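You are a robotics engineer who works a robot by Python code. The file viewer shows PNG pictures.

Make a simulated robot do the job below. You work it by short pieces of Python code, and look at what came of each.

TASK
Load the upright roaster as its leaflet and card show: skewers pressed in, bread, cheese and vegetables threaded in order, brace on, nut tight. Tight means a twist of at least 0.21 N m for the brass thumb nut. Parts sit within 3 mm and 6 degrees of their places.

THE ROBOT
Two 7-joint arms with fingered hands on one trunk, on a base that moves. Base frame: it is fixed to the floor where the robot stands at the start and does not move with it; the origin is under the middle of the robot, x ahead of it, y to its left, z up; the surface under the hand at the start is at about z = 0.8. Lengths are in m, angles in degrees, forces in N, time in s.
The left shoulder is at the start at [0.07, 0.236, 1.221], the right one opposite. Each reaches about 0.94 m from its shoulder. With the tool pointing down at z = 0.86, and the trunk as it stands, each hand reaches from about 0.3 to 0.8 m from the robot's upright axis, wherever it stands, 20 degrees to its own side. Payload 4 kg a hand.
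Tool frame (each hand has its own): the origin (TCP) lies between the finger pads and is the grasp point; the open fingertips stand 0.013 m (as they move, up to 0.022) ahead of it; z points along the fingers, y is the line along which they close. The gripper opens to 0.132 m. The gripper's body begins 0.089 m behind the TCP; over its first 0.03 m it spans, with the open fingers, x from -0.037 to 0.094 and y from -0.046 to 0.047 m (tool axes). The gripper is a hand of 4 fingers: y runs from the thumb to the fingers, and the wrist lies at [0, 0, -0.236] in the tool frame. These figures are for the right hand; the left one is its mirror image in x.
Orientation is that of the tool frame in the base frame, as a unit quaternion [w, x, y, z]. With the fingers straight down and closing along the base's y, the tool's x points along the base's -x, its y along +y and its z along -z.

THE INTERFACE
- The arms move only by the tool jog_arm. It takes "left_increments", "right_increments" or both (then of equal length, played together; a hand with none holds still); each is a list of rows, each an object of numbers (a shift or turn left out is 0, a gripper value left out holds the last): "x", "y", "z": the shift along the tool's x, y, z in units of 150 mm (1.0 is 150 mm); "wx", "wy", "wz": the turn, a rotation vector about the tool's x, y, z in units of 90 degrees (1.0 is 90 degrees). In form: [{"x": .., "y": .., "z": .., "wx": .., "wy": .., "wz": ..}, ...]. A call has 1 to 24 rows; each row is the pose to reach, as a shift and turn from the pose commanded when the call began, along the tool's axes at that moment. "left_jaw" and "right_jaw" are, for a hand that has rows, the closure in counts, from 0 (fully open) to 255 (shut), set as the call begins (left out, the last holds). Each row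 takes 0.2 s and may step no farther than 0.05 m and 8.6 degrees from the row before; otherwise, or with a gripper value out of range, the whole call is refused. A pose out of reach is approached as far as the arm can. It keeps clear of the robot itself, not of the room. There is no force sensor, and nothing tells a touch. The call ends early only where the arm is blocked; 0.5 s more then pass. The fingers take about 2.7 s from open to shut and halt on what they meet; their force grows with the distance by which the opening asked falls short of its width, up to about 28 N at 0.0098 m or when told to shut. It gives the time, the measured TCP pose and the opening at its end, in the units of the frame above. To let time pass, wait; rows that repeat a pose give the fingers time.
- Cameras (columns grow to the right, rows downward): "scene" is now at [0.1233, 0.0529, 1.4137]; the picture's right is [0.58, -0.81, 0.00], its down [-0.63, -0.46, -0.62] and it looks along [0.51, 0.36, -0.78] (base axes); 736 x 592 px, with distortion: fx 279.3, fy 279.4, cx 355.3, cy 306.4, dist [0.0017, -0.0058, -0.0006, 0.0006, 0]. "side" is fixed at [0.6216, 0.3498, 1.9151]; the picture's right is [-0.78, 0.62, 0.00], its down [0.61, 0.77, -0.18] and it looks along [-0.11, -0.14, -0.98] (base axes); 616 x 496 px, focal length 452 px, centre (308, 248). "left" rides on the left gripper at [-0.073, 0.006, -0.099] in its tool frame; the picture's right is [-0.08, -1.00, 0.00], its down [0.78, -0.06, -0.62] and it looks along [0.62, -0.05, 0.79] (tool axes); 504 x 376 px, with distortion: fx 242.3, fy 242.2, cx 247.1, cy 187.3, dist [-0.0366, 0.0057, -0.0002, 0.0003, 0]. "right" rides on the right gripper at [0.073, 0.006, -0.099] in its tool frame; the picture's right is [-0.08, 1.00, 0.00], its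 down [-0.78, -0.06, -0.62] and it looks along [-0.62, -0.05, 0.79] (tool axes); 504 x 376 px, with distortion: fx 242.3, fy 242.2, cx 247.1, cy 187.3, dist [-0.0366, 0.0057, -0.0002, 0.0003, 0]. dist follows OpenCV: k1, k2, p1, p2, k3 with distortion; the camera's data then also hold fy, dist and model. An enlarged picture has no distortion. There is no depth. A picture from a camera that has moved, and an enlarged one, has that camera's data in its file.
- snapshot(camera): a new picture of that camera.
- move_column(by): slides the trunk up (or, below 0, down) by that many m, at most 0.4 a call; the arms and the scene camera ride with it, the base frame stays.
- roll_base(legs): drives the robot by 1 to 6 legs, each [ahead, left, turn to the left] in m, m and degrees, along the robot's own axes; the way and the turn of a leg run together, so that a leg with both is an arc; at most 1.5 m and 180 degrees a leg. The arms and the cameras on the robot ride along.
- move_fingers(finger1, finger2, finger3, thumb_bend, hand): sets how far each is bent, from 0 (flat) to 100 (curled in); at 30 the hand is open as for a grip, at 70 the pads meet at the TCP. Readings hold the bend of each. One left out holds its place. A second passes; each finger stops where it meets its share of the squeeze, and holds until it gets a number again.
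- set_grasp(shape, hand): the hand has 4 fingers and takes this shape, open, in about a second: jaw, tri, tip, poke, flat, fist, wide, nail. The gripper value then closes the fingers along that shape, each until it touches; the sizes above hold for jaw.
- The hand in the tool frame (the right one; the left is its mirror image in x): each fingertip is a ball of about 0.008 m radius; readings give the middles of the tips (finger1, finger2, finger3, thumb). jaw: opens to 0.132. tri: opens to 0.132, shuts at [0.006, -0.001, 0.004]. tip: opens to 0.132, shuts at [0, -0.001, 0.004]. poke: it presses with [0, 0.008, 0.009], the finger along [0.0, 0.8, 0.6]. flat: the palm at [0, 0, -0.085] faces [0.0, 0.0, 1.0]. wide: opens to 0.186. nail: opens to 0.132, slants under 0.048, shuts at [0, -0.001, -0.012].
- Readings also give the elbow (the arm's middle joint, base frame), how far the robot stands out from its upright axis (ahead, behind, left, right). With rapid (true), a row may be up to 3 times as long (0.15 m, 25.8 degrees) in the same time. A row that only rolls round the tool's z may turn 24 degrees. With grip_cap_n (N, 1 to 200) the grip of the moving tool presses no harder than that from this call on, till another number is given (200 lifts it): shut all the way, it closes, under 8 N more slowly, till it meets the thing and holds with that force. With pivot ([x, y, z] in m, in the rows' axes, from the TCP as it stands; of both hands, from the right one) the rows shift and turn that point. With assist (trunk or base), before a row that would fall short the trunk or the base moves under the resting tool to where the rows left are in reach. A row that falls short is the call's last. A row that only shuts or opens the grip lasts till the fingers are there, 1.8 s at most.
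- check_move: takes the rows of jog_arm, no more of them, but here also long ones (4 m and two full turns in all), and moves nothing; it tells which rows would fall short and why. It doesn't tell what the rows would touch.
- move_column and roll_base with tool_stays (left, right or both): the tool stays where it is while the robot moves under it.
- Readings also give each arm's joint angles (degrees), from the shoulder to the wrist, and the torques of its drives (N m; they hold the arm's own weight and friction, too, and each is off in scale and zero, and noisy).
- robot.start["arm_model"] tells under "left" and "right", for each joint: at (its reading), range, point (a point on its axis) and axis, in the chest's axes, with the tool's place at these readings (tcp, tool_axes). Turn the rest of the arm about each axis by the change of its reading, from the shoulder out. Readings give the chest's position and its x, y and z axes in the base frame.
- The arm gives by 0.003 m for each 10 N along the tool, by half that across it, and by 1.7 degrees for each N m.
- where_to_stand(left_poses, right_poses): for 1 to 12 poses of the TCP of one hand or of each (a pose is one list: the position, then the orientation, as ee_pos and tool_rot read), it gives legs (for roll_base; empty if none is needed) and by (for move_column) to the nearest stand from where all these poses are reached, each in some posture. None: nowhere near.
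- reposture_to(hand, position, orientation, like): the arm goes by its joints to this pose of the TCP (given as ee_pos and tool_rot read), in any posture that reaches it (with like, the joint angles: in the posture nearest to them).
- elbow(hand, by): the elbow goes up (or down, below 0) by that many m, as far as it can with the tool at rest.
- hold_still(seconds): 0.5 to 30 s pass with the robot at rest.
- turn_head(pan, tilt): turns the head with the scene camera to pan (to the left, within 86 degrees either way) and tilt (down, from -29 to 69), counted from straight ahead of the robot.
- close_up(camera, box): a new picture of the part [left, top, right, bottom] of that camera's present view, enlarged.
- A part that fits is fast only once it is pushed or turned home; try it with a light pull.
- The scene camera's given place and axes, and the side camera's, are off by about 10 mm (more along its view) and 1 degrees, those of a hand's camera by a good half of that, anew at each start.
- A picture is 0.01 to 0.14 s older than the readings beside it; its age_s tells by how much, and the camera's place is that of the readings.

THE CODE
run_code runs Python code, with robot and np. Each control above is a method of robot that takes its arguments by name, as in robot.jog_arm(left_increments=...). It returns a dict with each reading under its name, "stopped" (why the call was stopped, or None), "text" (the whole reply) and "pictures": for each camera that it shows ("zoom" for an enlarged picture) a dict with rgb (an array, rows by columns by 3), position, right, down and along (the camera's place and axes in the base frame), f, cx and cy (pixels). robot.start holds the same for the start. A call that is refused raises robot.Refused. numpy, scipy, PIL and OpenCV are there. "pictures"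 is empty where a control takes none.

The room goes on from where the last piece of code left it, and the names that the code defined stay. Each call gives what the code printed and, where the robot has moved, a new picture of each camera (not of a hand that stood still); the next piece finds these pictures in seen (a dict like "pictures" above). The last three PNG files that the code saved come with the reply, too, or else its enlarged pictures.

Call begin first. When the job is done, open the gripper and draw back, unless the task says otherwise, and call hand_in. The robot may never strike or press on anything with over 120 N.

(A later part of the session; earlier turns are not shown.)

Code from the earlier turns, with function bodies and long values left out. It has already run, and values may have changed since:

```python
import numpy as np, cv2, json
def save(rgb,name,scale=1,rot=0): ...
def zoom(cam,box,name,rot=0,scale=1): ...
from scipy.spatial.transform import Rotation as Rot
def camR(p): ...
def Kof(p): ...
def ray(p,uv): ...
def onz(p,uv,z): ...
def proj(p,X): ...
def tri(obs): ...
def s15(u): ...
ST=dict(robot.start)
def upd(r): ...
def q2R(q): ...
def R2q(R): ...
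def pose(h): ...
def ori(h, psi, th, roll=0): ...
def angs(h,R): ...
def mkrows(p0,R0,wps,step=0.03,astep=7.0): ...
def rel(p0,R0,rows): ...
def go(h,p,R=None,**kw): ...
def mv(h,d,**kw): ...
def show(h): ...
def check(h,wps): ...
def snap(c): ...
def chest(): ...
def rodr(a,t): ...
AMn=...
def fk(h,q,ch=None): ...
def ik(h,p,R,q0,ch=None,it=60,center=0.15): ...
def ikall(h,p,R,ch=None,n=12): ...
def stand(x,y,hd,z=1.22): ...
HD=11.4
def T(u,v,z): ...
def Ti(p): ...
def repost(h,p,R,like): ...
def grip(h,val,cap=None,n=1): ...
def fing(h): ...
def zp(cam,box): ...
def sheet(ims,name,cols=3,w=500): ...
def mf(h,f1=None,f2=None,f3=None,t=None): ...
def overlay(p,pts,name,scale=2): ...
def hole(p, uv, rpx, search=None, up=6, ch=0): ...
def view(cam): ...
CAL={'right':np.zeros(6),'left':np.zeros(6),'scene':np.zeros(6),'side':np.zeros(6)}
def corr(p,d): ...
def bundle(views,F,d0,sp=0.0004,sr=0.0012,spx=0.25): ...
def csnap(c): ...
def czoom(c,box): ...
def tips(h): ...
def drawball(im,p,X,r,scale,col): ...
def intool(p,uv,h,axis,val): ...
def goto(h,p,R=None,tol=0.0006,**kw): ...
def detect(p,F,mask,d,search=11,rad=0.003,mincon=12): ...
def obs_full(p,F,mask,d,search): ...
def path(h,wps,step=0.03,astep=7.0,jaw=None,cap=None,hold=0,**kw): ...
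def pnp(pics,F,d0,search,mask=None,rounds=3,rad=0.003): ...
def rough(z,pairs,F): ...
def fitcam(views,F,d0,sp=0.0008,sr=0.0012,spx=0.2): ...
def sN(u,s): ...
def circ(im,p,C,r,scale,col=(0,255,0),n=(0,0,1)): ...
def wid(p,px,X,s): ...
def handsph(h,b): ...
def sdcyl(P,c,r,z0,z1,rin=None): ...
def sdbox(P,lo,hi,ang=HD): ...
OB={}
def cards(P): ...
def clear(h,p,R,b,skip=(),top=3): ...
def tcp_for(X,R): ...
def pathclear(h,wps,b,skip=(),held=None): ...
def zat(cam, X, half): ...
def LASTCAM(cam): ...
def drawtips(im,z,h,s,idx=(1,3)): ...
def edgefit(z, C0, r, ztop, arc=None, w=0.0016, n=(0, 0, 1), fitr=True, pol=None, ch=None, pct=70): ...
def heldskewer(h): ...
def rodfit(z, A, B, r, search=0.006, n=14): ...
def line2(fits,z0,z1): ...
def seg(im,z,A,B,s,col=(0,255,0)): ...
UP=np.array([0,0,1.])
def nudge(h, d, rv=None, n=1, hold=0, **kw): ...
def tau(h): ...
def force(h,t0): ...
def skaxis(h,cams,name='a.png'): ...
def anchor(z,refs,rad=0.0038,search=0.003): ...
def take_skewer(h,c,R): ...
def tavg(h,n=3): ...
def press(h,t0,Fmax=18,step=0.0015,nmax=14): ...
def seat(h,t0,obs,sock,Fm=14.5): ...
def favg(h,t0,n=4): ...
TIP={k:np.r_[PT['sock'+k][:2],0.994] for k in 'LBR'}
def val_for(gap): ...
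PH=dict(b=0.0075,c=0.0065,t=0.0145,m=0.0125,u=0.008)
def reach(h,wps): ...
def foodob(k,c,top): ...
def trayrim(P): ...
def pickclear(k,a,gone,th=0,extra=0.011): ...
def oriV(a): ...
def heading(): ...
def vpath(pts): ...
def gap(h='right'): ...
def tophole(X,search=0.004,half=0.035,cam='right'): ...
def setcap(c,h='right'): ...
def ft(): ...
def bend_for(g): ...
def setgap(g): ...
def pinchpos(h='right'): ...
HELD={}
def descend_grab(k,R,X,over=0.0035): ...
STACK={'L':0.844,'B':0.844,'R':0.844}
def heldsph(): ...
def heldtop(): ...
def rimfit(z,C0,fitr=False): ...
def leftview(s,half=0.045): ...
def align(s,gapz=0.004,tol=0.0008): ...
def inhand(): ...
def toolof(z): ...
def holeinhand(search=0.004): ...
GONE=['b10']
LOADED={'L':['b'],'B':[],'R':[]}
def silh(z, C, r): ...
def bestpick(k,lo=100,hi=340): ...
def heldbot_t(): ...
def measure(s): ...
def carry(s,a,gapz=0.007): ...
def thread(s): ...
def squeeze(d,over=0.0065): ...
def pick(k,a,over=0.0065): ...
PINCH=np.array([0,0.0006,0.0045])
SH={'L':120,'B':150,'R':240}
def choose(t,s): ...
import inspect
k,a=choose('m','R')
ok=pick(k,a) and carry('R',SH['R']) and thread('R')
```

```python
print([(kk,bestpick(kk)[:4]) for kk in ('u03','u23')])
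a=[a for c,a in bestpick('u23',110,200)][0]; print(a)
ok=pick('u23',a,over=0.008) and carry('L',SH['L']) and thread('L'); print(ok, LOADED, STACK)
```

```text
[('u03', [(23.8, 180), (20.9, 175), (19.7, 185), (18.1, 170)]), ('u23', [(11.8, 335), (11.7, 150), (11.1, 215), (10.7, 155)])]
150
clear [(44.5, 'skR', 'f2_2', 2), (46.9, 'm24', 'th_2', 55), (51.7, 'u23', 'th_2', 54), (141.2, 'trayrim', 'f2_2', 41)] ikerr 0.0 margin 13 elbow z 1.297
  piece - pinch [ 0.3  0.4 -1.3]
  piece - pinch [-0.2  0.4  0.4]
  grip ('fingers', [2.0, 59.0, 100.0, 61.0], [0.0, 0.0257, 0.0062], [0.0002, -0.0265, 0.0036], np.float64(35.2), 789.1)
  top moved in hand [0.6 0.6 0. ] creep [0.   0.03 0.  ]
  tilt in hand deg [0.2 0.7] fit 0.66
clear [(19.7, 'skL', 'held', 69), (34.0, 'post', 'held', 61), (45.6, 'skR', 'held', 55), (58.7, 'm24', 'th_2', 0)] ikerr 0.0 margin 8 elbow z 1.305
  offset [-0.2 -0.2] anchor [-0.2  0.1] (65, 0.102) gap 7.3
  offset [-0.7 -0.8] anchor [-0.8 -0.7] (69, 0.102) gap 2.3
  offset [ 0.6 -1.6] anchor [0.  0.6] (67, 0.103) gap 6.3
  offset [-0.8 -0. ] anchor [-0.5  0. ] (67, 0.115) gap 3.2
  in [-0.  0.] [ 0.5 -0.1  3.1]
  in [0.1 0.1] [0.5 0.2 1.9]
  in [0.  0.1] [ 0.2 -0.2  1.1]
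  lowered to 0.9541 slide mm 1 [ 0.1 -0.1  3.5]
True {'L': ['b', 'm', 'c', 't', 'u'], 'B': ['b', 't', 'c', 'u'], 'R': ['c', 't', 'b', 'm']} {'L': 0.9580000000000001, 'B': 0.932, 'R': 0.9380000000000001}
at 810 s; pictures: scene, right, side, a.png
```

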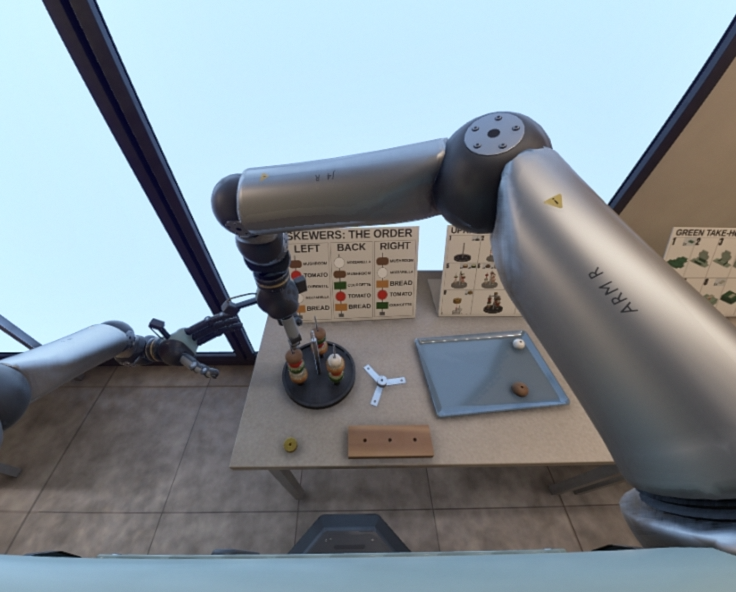

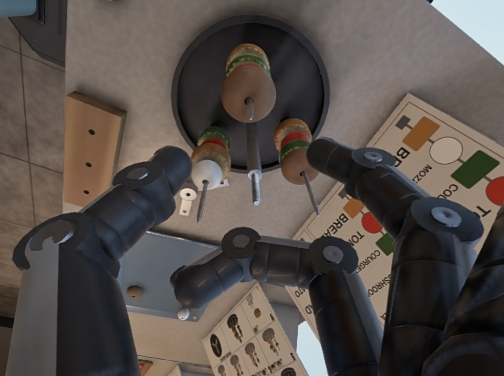

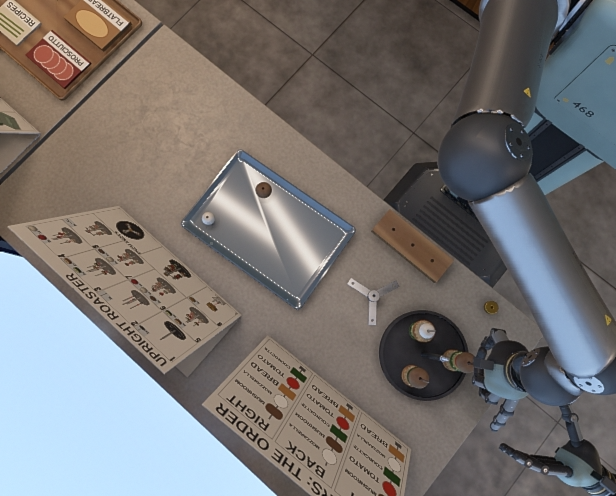

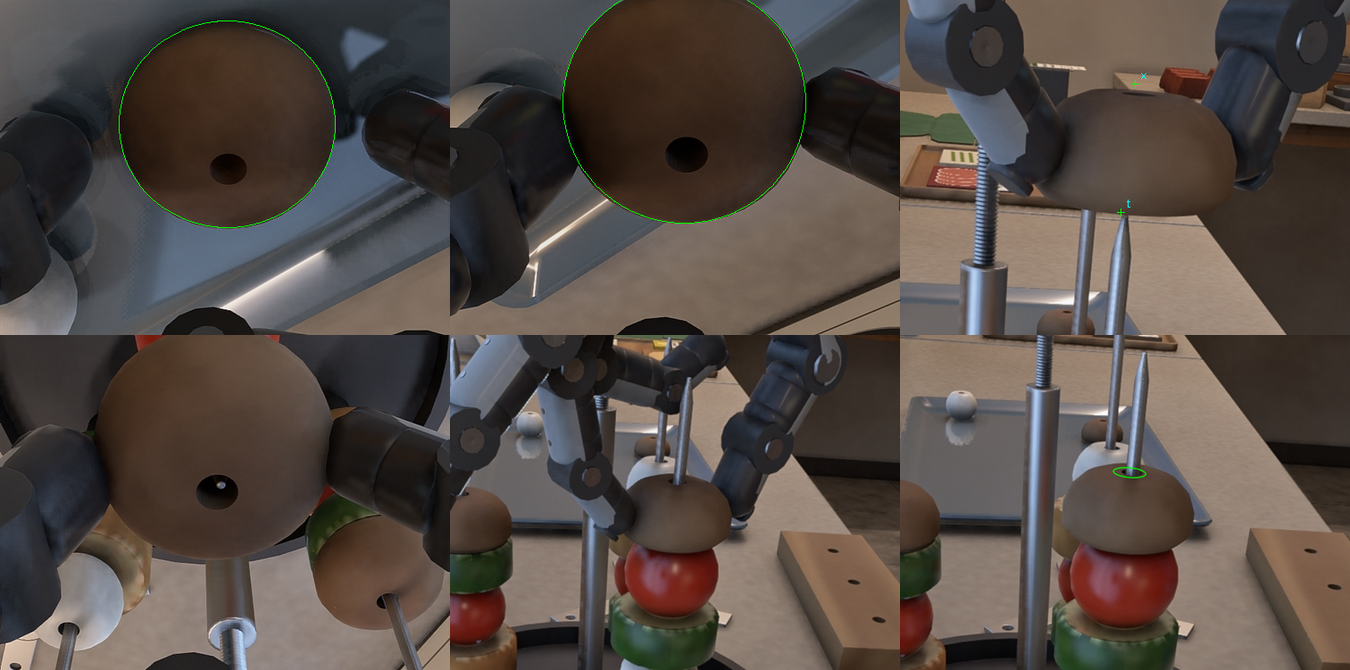

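```python
k,a=choose('m','B'); print(k,a)
ok=pick(k,a) and carry('B',SH['B']) and thread('B'); print(ok, LOADED, STACK)
```

```text
choice [(9.6, 'm24', 130), (9.1, 'm24', 125), (8.2, 'm24', 135)]
m24 130
clear [(26.0, 'post', 'f2_2', 5), (41.8, 'skL', 'f2_2', 0), (42.4, 'm24', 'f2_2', 71), (50.8, 'skR', 'f2_2', 11)] ikerr 0.0 margin 12 elbow z 1.288
  piece - pinch [-0.1  0.4  0.2]
  grip ('fingers', [2.0, 61.0, 100.0, 62.0], [-0.0002, 0.0217, 0.0058], [-0.0004, -0.0236, 0.0026], np.float64(28.3), 822.6)
  top moved in hand [0.5 0.5 0. ] creep [ 0.02 -0.    0.  ]
  tilt in hand deg [-0.1  2.1] fit 0.52
clear [(18.1, 'skB', 'held', 70), (39.9, 'post', 'held', 70), (66.3, 'cards', 'f1_2', 0), (66.5, 'skR', 'held', 59)] ikerr 0.0 margin 7 elbow z 1.287
  offset [-0.4  2.7] anchor [-1.5 -0.5] (62, 0.099) gap 3.9
  offset [-0.2 -0.4] anchor [ 1.  -2.3] (63, 0.108) gap 5.9
  in [-0.4 -0. ] [-1.3 -0.9  0.6]
  in [-0.6 -0. ] [-1.1 -1.1  2. ]
  in [-0.1 -0.3] [-1.3 -1.2  2. ]
  lowered to 0.9525 slide mm 1 [-2.4 -0.3  1.9]
True {'L': ['b', 'm', 'c', 't', 'u'], 'B': ['b', 't', 'c', 'u', 'm'], 'R': ['c', 't', 'b', 'm']} {'L': 0.9580000000000001, 'B': 0.9580000000000001, 'R': 0.9380000000000001}
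at 845 s; pictures: scene, right, side, a.png
```

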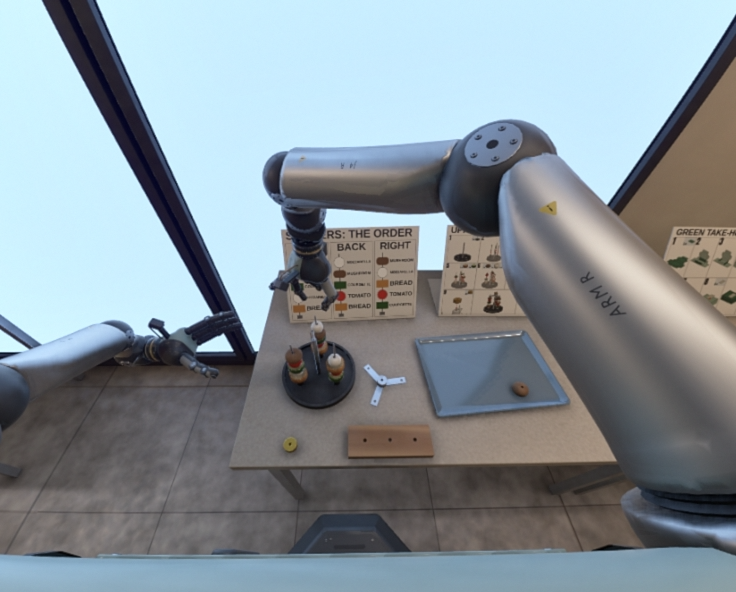

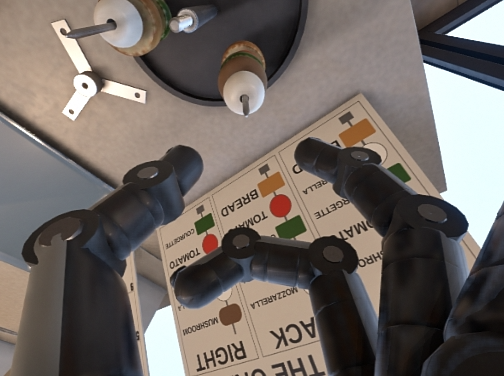

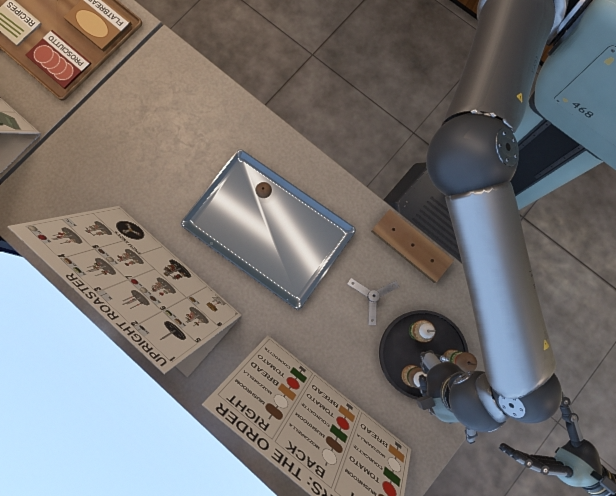

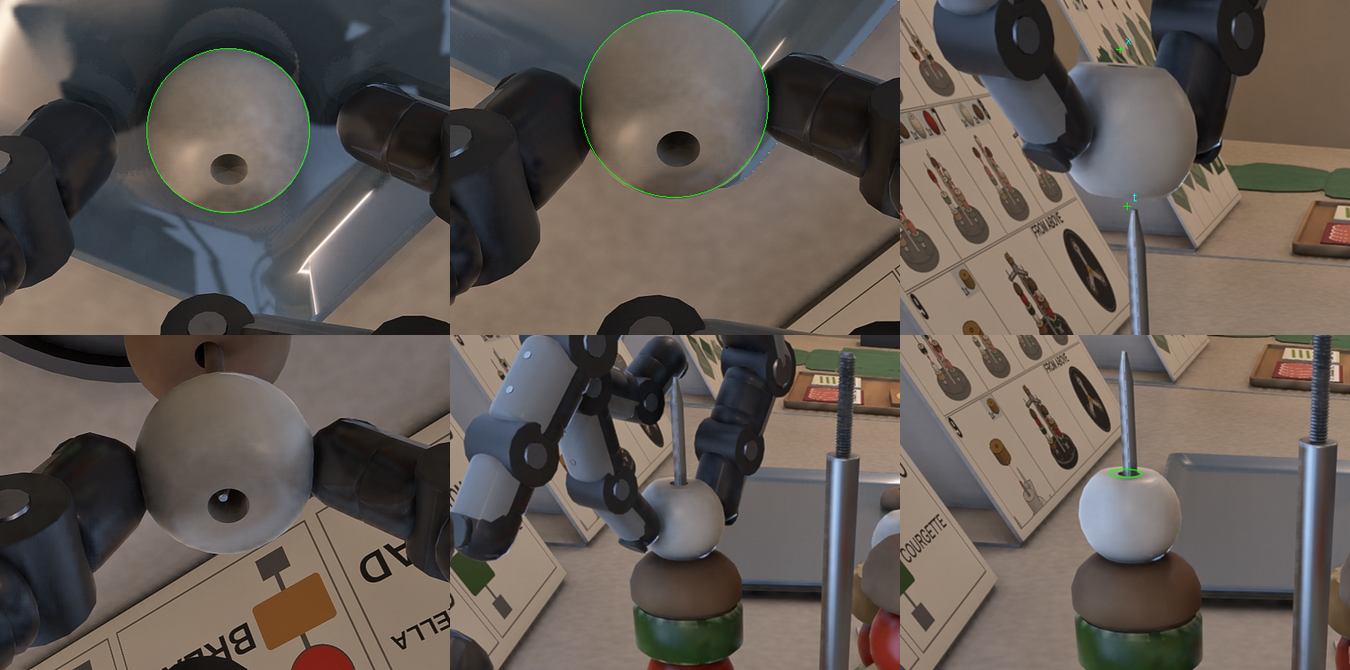

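```python
k,a=choose('u','R'); print(k,a)
ok=pick(k,a,over=0.008) and carry('R',SH['R']) and thread('R'); print(ok, LOADED, STACK)
```

```text
choice [(11.9, 'u03', 215), (14.0, 'u03', 210), (11.4, 'u03', 205)]
u03 215
clear [(39.5, 'skB', 'f2_2', 2), (46.9, 'u03', 'f2_2', 62), (48.8, 'post', 'f1_2', 11), (61.5, 'skR', 'f1_2', 17)] ikerr 0.0 margin 12 elbow z 1.313
  piece - pinch [-1.7 -0.9 -2.6]
  piece - pinch [ 0.4 -0.5 -0.7]
  grip ('fingers', [2.0, 59.0, 100.0, 61.0], [0.0004, 0.0259, 0.0063], [0.0002, -0.0264, 0.004], np.float64(35.3), 856.0)
  top moved in hand [ 0.5  1.4 -0. ] creep [-0.   -0.01 -0.  ]
  tilt in hand deg [0.2 0.4] fit 0.42
clear [(19.0, 'skR', 'held', 60), (33.7, 'post', 'held', 60), (65.4, 'trayrim', 'held', 0), (73.6, 'stackR', 'held', 60)] ikerr 0.0 margin 7 elbow z 1.32
not aligned
False {'L': ['b', 'm', 'c', 't', 'u'], 'B': ['b', 't', 'c', 'u', 'm'], 'R': ['c', 't', 'b', 'm']} {'L': 0.9580000000000001, 'B': 0.9580000000000001, 'R': 0.9380000000000001}
at 867 s; pictures: scene, right, side, a.png
```

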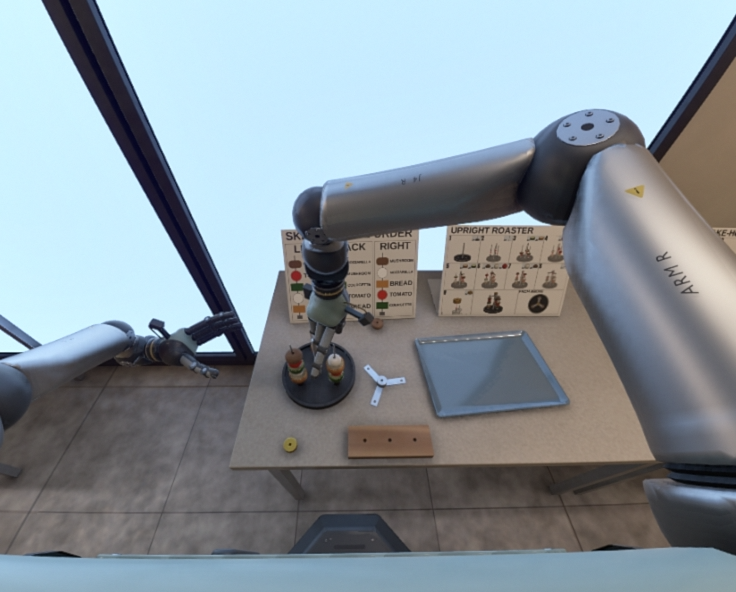

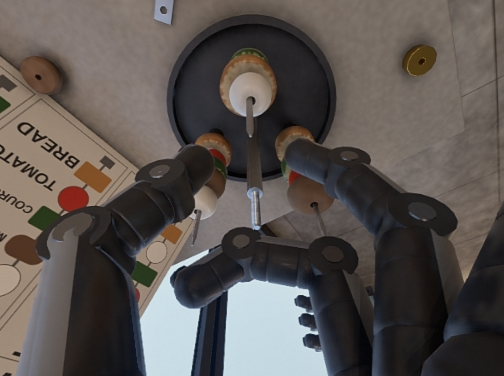

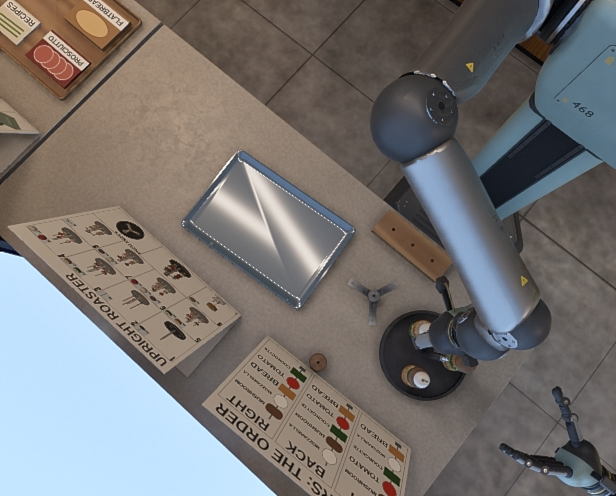

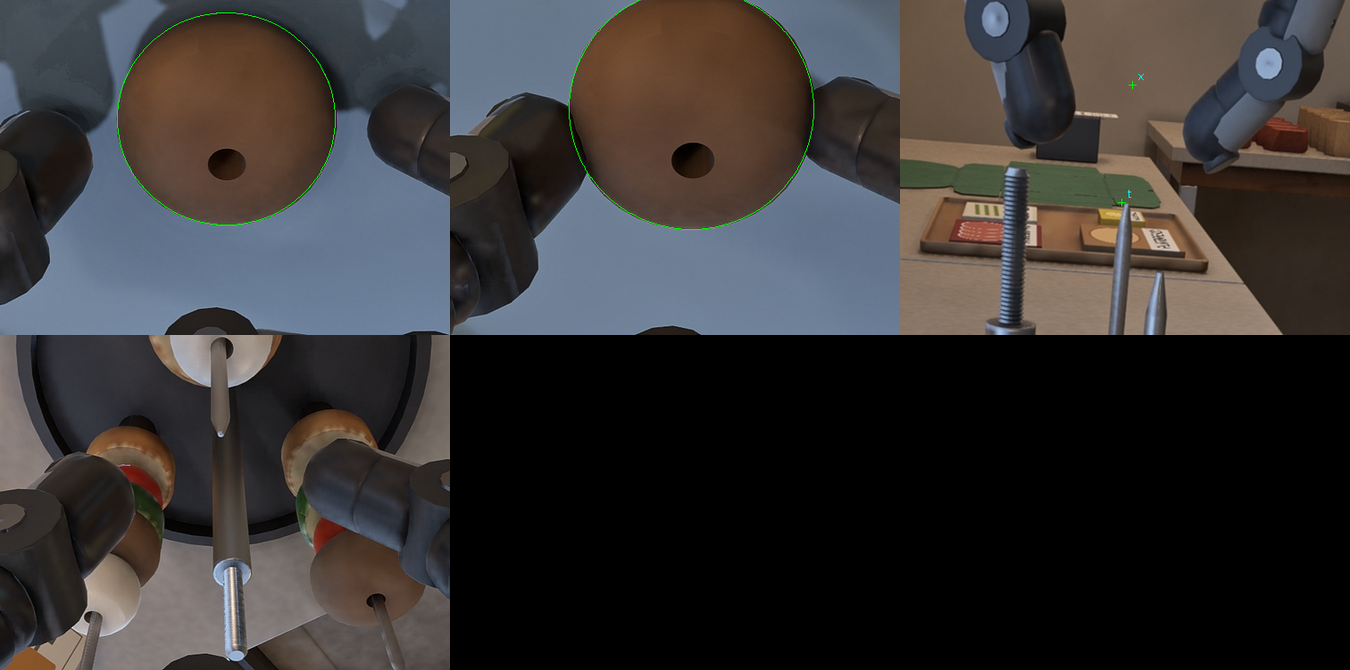

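```python
nudge('right',[0,0,1.055-pose('right')[0][2]],n=5); upd(robot.hold_still(seconds=1.0))
s=csnap('side'); X=onz(s,(318,362),0.815); print(Ti(X))
ims=[]
for cam in ('side','scene','right','left'):
    try:
        z=zat(cam,X,0.06); ims.append(z['rgb'])
    except Exception as e: print(cam,e)
sheet(ims,'a.png',2,600)
print(OB.keys()); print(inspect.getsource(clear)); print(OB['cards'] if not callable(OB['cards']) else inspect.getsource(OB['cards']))
```

```text
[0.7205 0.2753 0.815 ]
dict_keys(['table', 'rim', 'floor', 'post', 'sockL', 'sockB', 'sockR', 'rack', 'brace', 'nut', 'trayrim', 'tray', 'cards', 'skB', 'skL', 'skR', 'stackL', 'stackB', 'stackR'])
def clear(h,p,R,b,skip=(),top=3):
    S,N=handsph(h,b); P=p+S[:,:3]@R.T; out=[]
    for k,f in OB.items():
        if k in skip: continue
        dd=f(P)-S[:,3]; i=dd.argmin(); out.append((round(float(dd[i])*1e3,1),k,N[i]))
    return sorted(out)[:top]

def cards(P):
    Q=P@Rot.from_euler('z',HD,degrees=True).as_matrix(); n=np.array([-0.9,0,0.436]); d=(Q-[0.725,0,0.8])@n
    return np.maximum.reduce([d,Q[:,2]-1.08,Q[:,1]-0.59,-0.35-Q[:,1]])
at 869 s; pictures: scene, right, side, a.png
```

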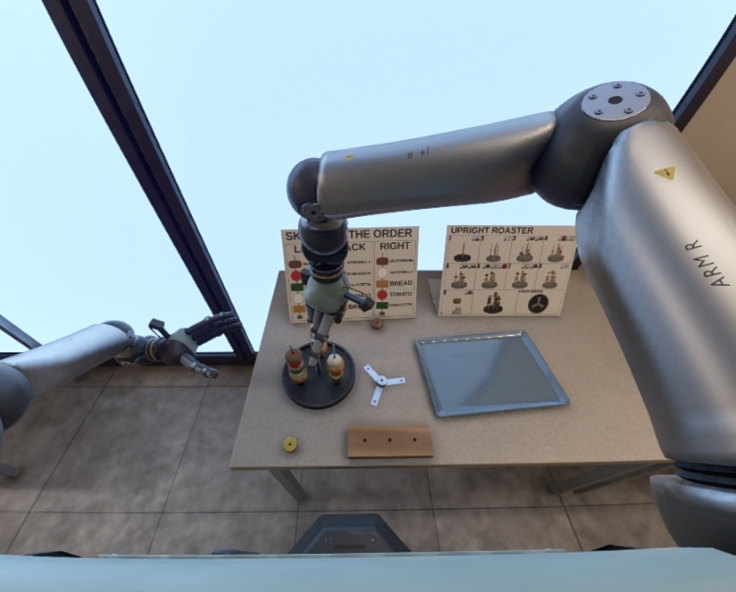

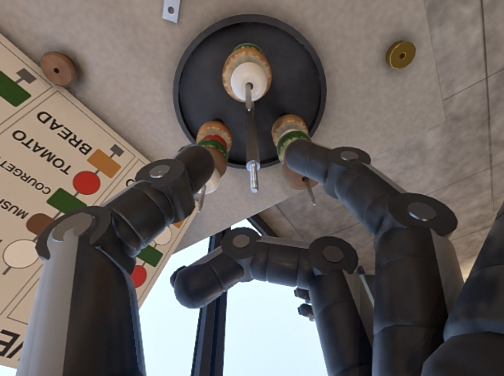

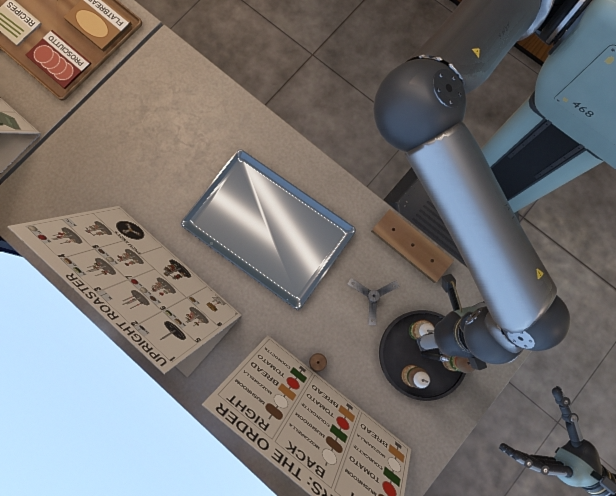

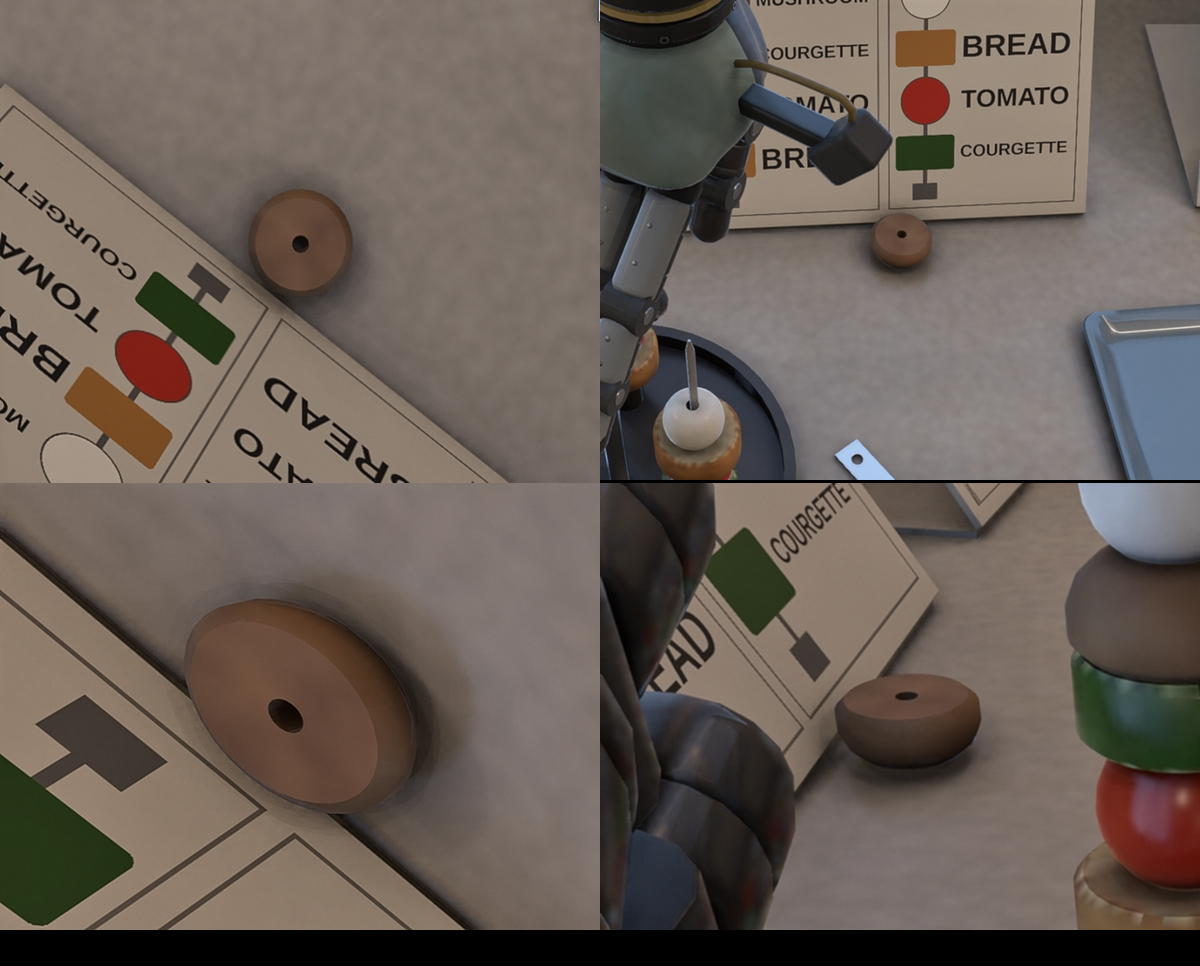

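```python
print(CAL['left'],CAL['right'])
X=T(0.7205,0.2753,0.82); obs=[]
for cam in ('side','scene','right','left'):
    z=zat(cam,X,0.06); dep=(X-z['position'])@z['along']; hh=hole(z,proj(z,X),0.003*z['f']/dep,0.007*z['f']/dep)
    if hh: print(cam,hh['err'],hh['con'],Ti(onz(z,hh['uv'],0.82))); obs.append((z,hh['uv']))
s=zat('scene',T(0.8,0.3,0.9),0.2); im=overlay(s,{},None,1)
for v in (0.19,0.275,0.45):
    seg(im,s,T(0.743,v,0.8),T(0.743+0.484*0.2,v,1.0),1)
seg(im,s,T(0.743,0.15,0.8),T(0.743,0.6,0.8),1)
l=zat('left',T(0.76,0.2,0.88),0.2); im2=overlay(l,{},None,1)
seg(im2,l,T(0.743,0.15,0.8),T(0.743,0.6,0.8),1); seg(im2,l,T(0.743,0.16,0.8),T(0.743+0.484*0.2,0.16,1.0),1)
sheet([im,im2],'a.png',2,700)
```

```text
[-0.0075 -0.0024  0.0024 -0.0007 -0.0044  0.0015] [-0.0005  0.0069  0.0136 -0.0022 -0.0027  0.0031]
side 0.0037833979584641075 79.59427642822266 [0.721  0.2756 0.82  ]
scene 0.007837943598049513 83.38124084472656 [0.7204 0.2746 0.82  ]
right 0.0097708763703932 91.62997436523438 [0.7213 0.2748 0.82  ]
left 0.013080992935863844 71.23025512695312 [0.7184 0.2774 0.82  ]
at 869 s; pictures: a.png
```

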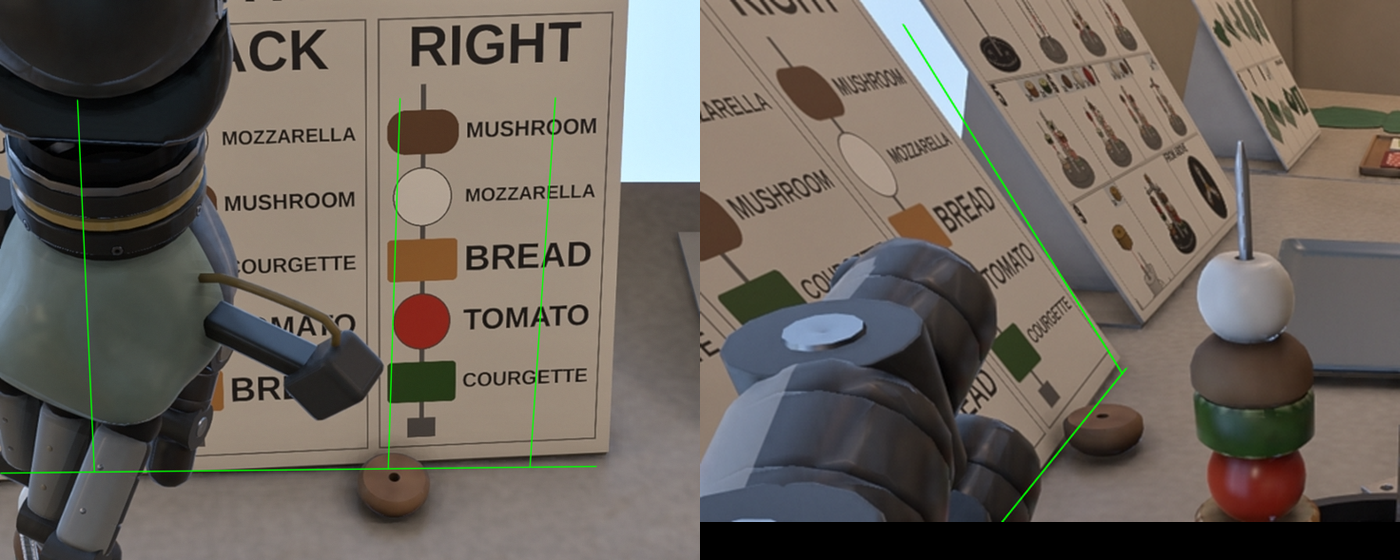

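```python
MU=T(0.7210,0.2750,0.82)
def cards(P):
    Q=P@Rot.from_euler('z',HD,degrees=True).as_matrix(); n=np.array([-0.9,0,0.436]); d=(Q-[0.741,0,0.8])@n
    return np.maximum.reduce([d,Q[:,2]-1.08,Q[:,1]-0.59,-0.35-Q[:,1]])
OB['cards']=cards
bo_=bend_for(0.053); qr=ST['right_joint angles']; ql=ST['left_joint angles']; print(qr,ql); print(AMn['right']['rg'],AMn['left']['rg'])
for a in (170,180,190):
  for th in (0,-8,-15,-22):
    R=ori('right',HD+a,th); p=tcp_for(MU-UP*0.005,R); q,e,m,P=ik('right',p,R,qr,it=80)
    print(a,th,clear('right',p,R,(0,bo_,100,bo_),['table'],2),np.round(q),round(e,4),round(m))
print(Ti(fk('right',qr)[2][0]),Ti(fk('left',ql)[2][0]))
```

```text
[110.0, 2.9, -110.6, 88.9, -70.8, 21.0, 25.2] [56.4, 47.5, -94.9, 43.8, -42.3, 103.2, 100.4]
[[ -66.  170.]
 [ -23.  147.]
 [-147.  147.]
 [   2.  144.]
 [ -84.   84.]
 [-115.  115.]
 [-172.  172.]] [[ -66.  170.]
 [ -23.  147.]
 [-147.  147.]
 [   2.  144.]
 [ -84.   84.]
 [-115.  115.]
 [-172.  172.]]
170 0 [(7.3, 'cards', 'f3_0'), (53.5, 'trayrim', 'th_1')] [  77.  -12. -146.   12.  -13.   64.   99.] 0.3298 1
170 -8 [(11.2, 'cards', 'f2_2'), (54.1, 'trayrim', 'th_1')] [  75.  -12. -146.   17.  -44.   37.   67.] 0.036 1
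170 -15 [(11.1, 'cards', 'f2_2'), (54.5, 'trayrim', 'th_1')] [ 69.   0. -85.  28. -59. -21.  30.] 0.0 23
170 -22 [(11.1, 'cards', 'f2_2'), (54.8, 'trayrim', 'th_1')] [ 65.   8. -83.  46. -55. -33.  34.] 0.0 29
180 0 [(8.4, 'cards', 'f3_1'), (56.7, 'trayrim', 'th_2')] [  77.  -12. -146.   12.  -12.   64.   89.] 0.3305 1
180 -8 [(14.2, 'cards', 'f3_1'), (54.5, 'trayrim', 'th_1')] [  76.  -11. -146.   20.  -45.   34.   55.] 0.0 1
180 -15 [(15.9, 'cards', 'th_2'), (52.5, 'trayrim', 'th_1')] [ 69.   3. -87.  32. -59. -19.  22.] 0.0 25
180 -22 [(15.9, 'cards', 'th_2'), (51.9, 'trayrim', 'th_1')] [ 65.  11. -84.  49. -53. -29.  24.] 0.0 31
190 0 [(8.1, 'cards', 'f3_1'), (46.9, 'rim', 'f1_2')] [  77.  -12. -146.   12.  -12.   64.   79.] 0.3313 1
190 -8 [(10.1, 'cards', 'th_2'), (44.7, 'rim', 'f1_2')] [  76.   -9. -143.   20.  -45.   33.   43.] 0.0 4
190 -15 [(10.2, 'cards', 'th_2'), (43.1, 'rim', 'f1_2')] [ 69.   5. -88.  34. -58. -16.  12.] 0.0 26
190 -22 [(10.2, 'cards', 'th_2'), (42.0, 'rim', 'f1_2')] [ 65.  14. -84.  51. -51. -25.  14.] 0.0 33
[0.0768 0.2111 1.3337] [0.0798 0.5356 1.3339]
at 869 s; pictures: none, as the robot has not moved
```

```python
UU=T(1,0,0)-T(0,0,0); VV=T(0,1,0)-T(0,0,0)
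Rp=ori('right',HD+180,-20); pp=tcp_for(MU-UP*0.005,Rp); qp=ik('right',pp,Rp,[65,11,-84,49,-53,-29,24])[0]
def armclear(h,q):
    p,R,P,A=fk(h,q); S=np.array([P[3]+(P[6]-P[3])*t for t in np.linspace(0,1,12)]); return min((round(float((f(S)-0.06).min())*1e3),k) for k,f in OB.items())
out=[]
for C in [(0.50,0.20,1.08),(0.50,0.26,1.08),(0.55,0.22,1.09),(0.45,0.24,1.05),(0.52,0.15,1.08)]:
  for phi in (90,105,120):
    for yaw in (0,15,30):
      G=Rot.from_rotvec(UP*np.radians(yaw)).as_matrix()@Rot.from_rotvec(UU*np.radians(phi)).as_matrix()
      RR=G@Rp; d=G@(-UP); RL=ori('left',HD-90+yaw,180-phi); assert abs(RL[:,2]@d+1)<1e-6
      pr=tcp_for(T(*C),RR); pl=tcp_for(T(*C),RL)
      q1,e1,m1,P1=ik('right',pr,RR,qp,it=80); q2,e2,m2,P2=ik('left',pl,RL,ql,it=80)
      if e1<0.002 and e2<0.002:
        out.append((round(min(m1,m2)),C,phi,yaw,np.round(q1),np.round(q2),clear('left',pl,RL,(0,bo_,100,bo_),[],1),armclear('left',q2),armclear('right',q1)))
for o in sorted(out,key=lambda o:-o[0])[:16]: print(o)
for a in (200,220,240,260):
    R=ori('left',HD+a,0); q,e,m,P=ik('left',TIP['R']+UP*0.02,R,ql,it=100); print(a,np.round(q),round(e,4),round(m))
```

```text
(36, (0.5, 0.2, 1.08), 90, 15, array([ 23.,  61., -36.,  96., -40.,  55.,  38.]), array([ 15.,  13., -33., 105., -41.,  -3., 118.]), [(63.9, 'skR', 'wrist')], (50, 'skR'), (210, 'trayrim'))
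(36, (0.55, 0.22, 1.09), 90, 15, array([ 35.,  55., -43.,  88., -43.,  54.,  38.]), array([ 21.,  13., -30.,  98., -45.,   1., 120.]), [(44.6, 'post', 'wrist')], (37, 'skR'), (225, 'tray'))
(35, (0.5, 0.26, 1.08), 90, 15, array([ 23.,  56., -36., 101., -39.,  46.,  40.]), array([ 12.,  19., -27., 109., -45.,   2., 120.]), [(42.1, 'skR', 'block')], (52, 'skR'), (211, 'trayrim'))
(34, (0.5, 0.2, 1.08), 90, 0, array([  6.,  68., -30., 110., -12.,  41.,  51.]), array([ 29.,  16., -40.,  93., -49.,  14., 121.]), [(30.7, 'post', 'wrist')], (29, 'skR'), (205, 'trayrim'))
(33, (0.5, 0.2, 1.08), 105, 15, array([ 17.,  53., -31.,  89., -40.,  64.,  38.]), array([ 23.,  14., -35., 109., -51., -19., 131.]), [(93.3, 'skR', 'block')], (89, 'skR'), (166, 'trayrim'))
(33, (0.55, 0.22, 1.09), 90, 0, array([ 15.,  58., -29., 103., -26.,  37.,  48.]), array([ 36.,  17., -40.,  84., -51.,  20., 122.]), [(29.0, 'post', 'wrist')], (26, 'post'), (221, 'trayrim'))
(33, (0.55, 0.22, 1.09), 90, 30, array([ 63.,  50., -78.,  72., -46.,  75.,  29.]), array([ 11.,  10., -31., 108., -30., -13., 113.]), [(71.0, 'skR', 'block')], (55, 'skR'), (209, 'cards'))
(33, (0.52, 0.15, 1.08), 90, 0, array([  7.,  69., -27., 102., -16.,  48.,  51.]), array([ 34.,  10., -43.,  84., -48.,  14., 119.]), [(31.9, 'skR', 'wrist')], (31, 'skR'), (206, 'trayrim'))
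(32, (0.45, 0.24, 1.05), 90, 15, array([ 13.,  62., -35., 105., -33.,  49.,  37.]), array([  5.,  19., -30., 112., -41.,   0., 115.]), [(67.7, 'skR', 'palm')], (67, 'skR'), (175, 'trayrim'))
(31, (0.5, 0.2, 1.08), 90, 30, array([ 55.,  58., -72.,  82., -47.,  72.,  28.]), array([  5.,  10., -36., 113., -24., -15., 108.]), [(98.7, 'skR', 'palm')], (85, 'skR'), (215, 'tray'))
(31, (0.55, 0.22, 1.09), 105, 15, array([ 28.,  48., -37.,  81., -42.,  64.,  38.]), array([ 30.,  15., -33., 102., -53., -14., 132.]), [(78.6, 'skR', 'block')], (81, 'post'), (180, 'tray'))
(31, (0.45, 0.24, 1.05), 105, 0, array([ -3.,  59., -36., 108.,  -0.,  48.,  49.]), array([ 28.,  26., -42., 108., -53.,   2., 131.]), [(60.5, 'skR', 'block')], (64, 'skR'), (133, 'trayrim'))
(30, (0.5, 0.26, 1.08), 90, 0, array([  9.,  61., -32., 114., -17.,  31.,  48.]), array([ 28.,  24., -37.,  96., -51.,  20., 123.]), [(24.6, 'skR', 'block')], (25, 'post'), (205, 'trayrim'))
(30, (0.5, 0.26, 1.08), 105, 15, array([ 17.,  48., -32.,  94., -38.,  56.,  39.]), array([ 22.,  22., -31., 114., -53., -13., 134.]), [(66.8, 'skR', 'block')], (90, 'skR'), (167, 'trayrim'))
(30, (0.55, 0.22, 1.09), 105, 30, array([ 54.,  46., -71.,  66., -41.,  85.,  35.]), array([ 17.,   8., -29., 112., -43., -33., 125.]), [(89.5, 'skR', 'block')], (94, 'skR'), (180, 'tray'))
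(30, (0.52, 0.15, 1.08), 90, 15, array([ 32.,  63., -44.,  87., -43.,  63.,  34.]), array([ 20.,   7., -38.,  97., -38.,  -4., 116.]), [(50.8, 'skR', 'wrist')], (54, 'skR'), (214, 'trayrim'))
200 [ 107.   13. -114.   97.  -68.   14.  104.] 0.0 16
220 [ 106.   13. -113.   97.  -69.   13.  123.] 0.0 15
240 [ 105.   14. -111.   96.  -71.   12.  143.] 0.0 13
260 [ 103.   14. -108.   96.  -74.   11.  162.] 0.0 10
at 869 s; pictures: none, as the robot has not moved
```

```python
h='right'; GONE.remove('u03'); setgap(0.054)
wps=[(T(0.56,0.30,1.055),oriV(215)),(T(0.64,0.275,0.98),ori(h,HD+185,-14)),(pp+UP*0.05-UU*0.01,Rp)]
c,e=pathclear(h,wps,ST['right_bend'],skip=['table']); ok=c>10 and reach(h,wps) and path(h,wps,step=0.03); print(ok)
def lookU(ph=0.0052):
    z,X2=tophole(MU,half=0.04)
    if X2 is None: save(z['rgb'],'a.png',2); return z,None,None
    pt,Rt=toolof(z); dd=X2-UP*ph-(pt+Rt@PINCH); dd[2]=0.5*(dd[2]+X2[2]-ph-(pinchpos()[2]-0.001)); print('  piece - pinch',np.round(dd*1e3,1)); return z,X2,dd
if ok:
    z,X,dd=lookU(); pt,Rt=pose(h); rv=np.degrees(Rot.from_matrix(Rp@Rt.T).as_rotvec()); nudge(h,dd+UP*0.02,rv=rv,n=4,hold=1)
    z,X,dd=lookU(); nudge(h,dd+UP*0.001,n=5,hold=1)
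    for it in range(4):
        z,X,dd=lookU()
        if (np.hypot(*dd[:2])<0.0007 and abs(dd[2])<0.001) or it==3: break
        nudge(h,dd*[0.8,0.8,0.7],hold=1)
    sheet([z['rgb'],zat('left',MU,0.06)['rgb']],'a.png',2,650)
```

```text
clear [(40.5, 'skR', 'f1_2', 17), (46.7, 'cards', 'th_2', 37), (51.4, 'stackB', 'f1_2', 26)] ikerr 0.0 margin 15 elbow z 1.271
True
  piece - pinch [  8.6   0.6 -49. ]
  piece - pinch [  0.4  -0.4 -21.4]
  piece - pinch [-2.  -1.   1.7]
  piece - pinch [ 0.4 -0.7 -0.1]
  piece - pinch [-0.5  0.4 -0.8]
at 877 s; pictures: scene, right, side, a.png
```

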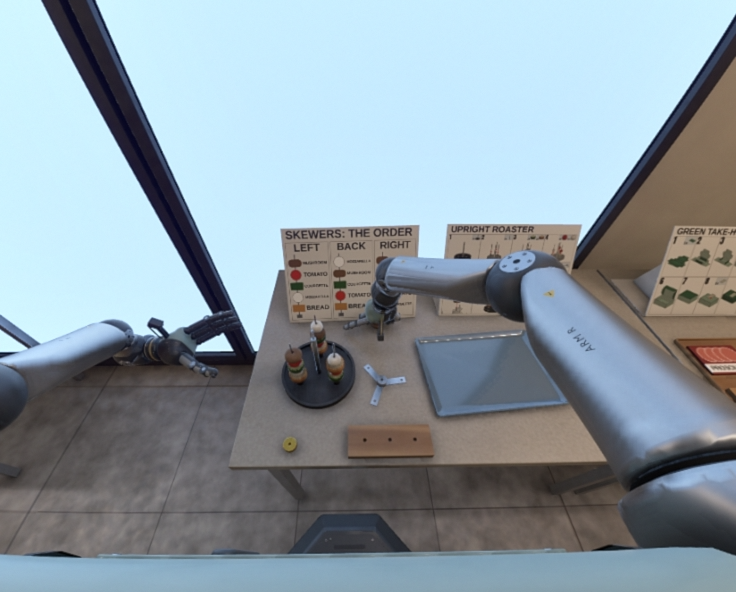

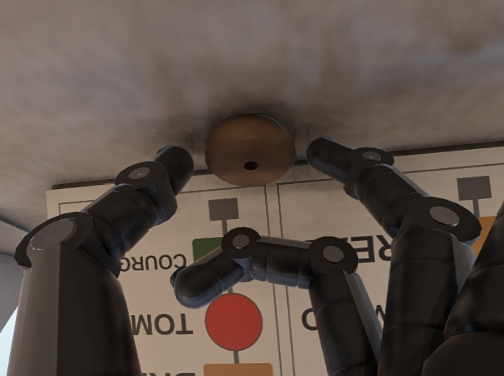

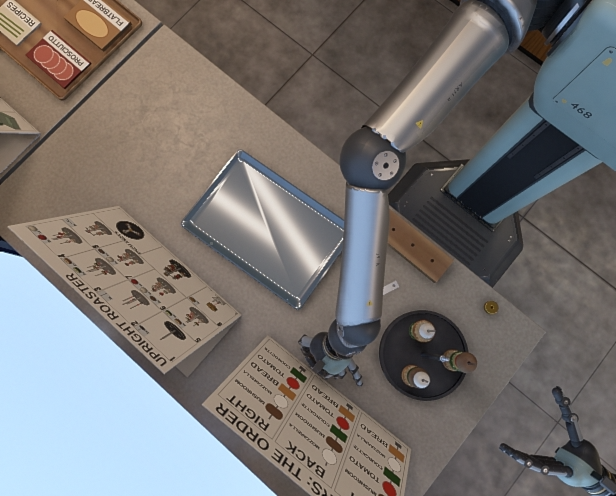

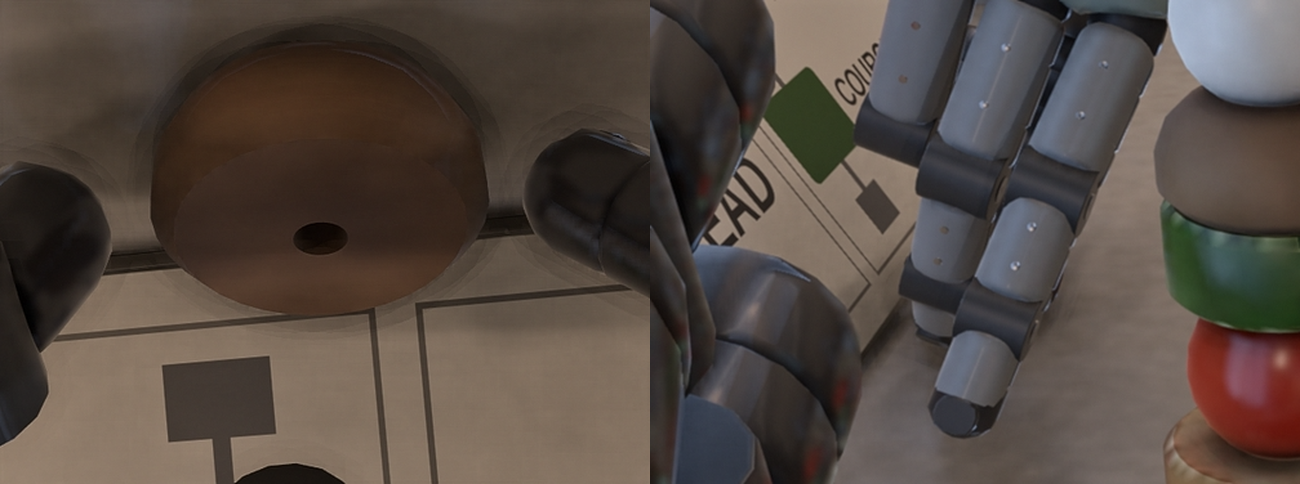

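```python
nudge(h,[-0.0002,0.0002,-0.0018],n=2,hold=1); z,X,dd=lookU(0.0065)
pt,Rt=toolof(z); topU=Rt.T@(X-pt); dU=Rt.T@(-UP); print(topU,dU)
squeeze(0.042,0.0075); nudge(h,UP*0.008-UU*0.003,n=3,hold=1)
def holeR():
    pt,Rt=pose('right'); z=zat('right',pt+Rt@topU,0.04); pt,Rt=toolof(z); Xe=pt+Rt@topU; dep=(Xe-z['position'])@z['along']
    hh=hole(z,proj(z,Xe),0.003*z['f']/dep,0.006*z['f']/dep)
    if hh is None: return z,None
    o,v=ray(z,hh['uv']); ot,vt=Rt.T@(o-pt),Rt.T@v; return z,ot+vt*((topU-ot)@dU)/(vt@dU)
ims=[z['rgb']]
for i in range(3):
    upd(robot.hold_still(seconds=1.5)); z,Xt=holeR(); print(np.round((Xt-topU)*1e3,2),ft())
ims.append(z['rgb']); sheet(ims,'a.png',2,650)
```

```text
piece - pinch [0.  0.4 0.4]
[-0.0026  0.001  -0.0022] [ 0.3477 -0.0007  0.9376]
  grip ('fingers', [2.0, 57.0, 100.0, 60.0], [-0.0004, 0.0298, 0.0058], [-0.0007, -0.0246, 0.0028], np.float64(37.4), 879.5)
[-0.62  3.11  0.23] ('fingers', [2.0, 56.0, 100.0, 61.0], [-0.0004, 0.0298, 0.0058], [-0.0003, -0.0243, 0.0023], np.float64(37.1), 882.0)
[-0.62  3.11  0.23] ('fingers', [2.0, 56.0, 100.0, 61.0], [-0.0004, 0.0298, 0.0058], [-0.0003, -0.0243, 0.0023], np.float64(37.1), 883.5)
[-0.62  3.11  0.23] ('fingers', [2.0, 56.0, 100.0, 61.0], [-0.0004, 0.0298, 0.0058], [-0.0003, -0.0243, 0.0023], np.float64(37.1), 885.0)
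at 885 s; pictures: scene, right, side, a.png
```

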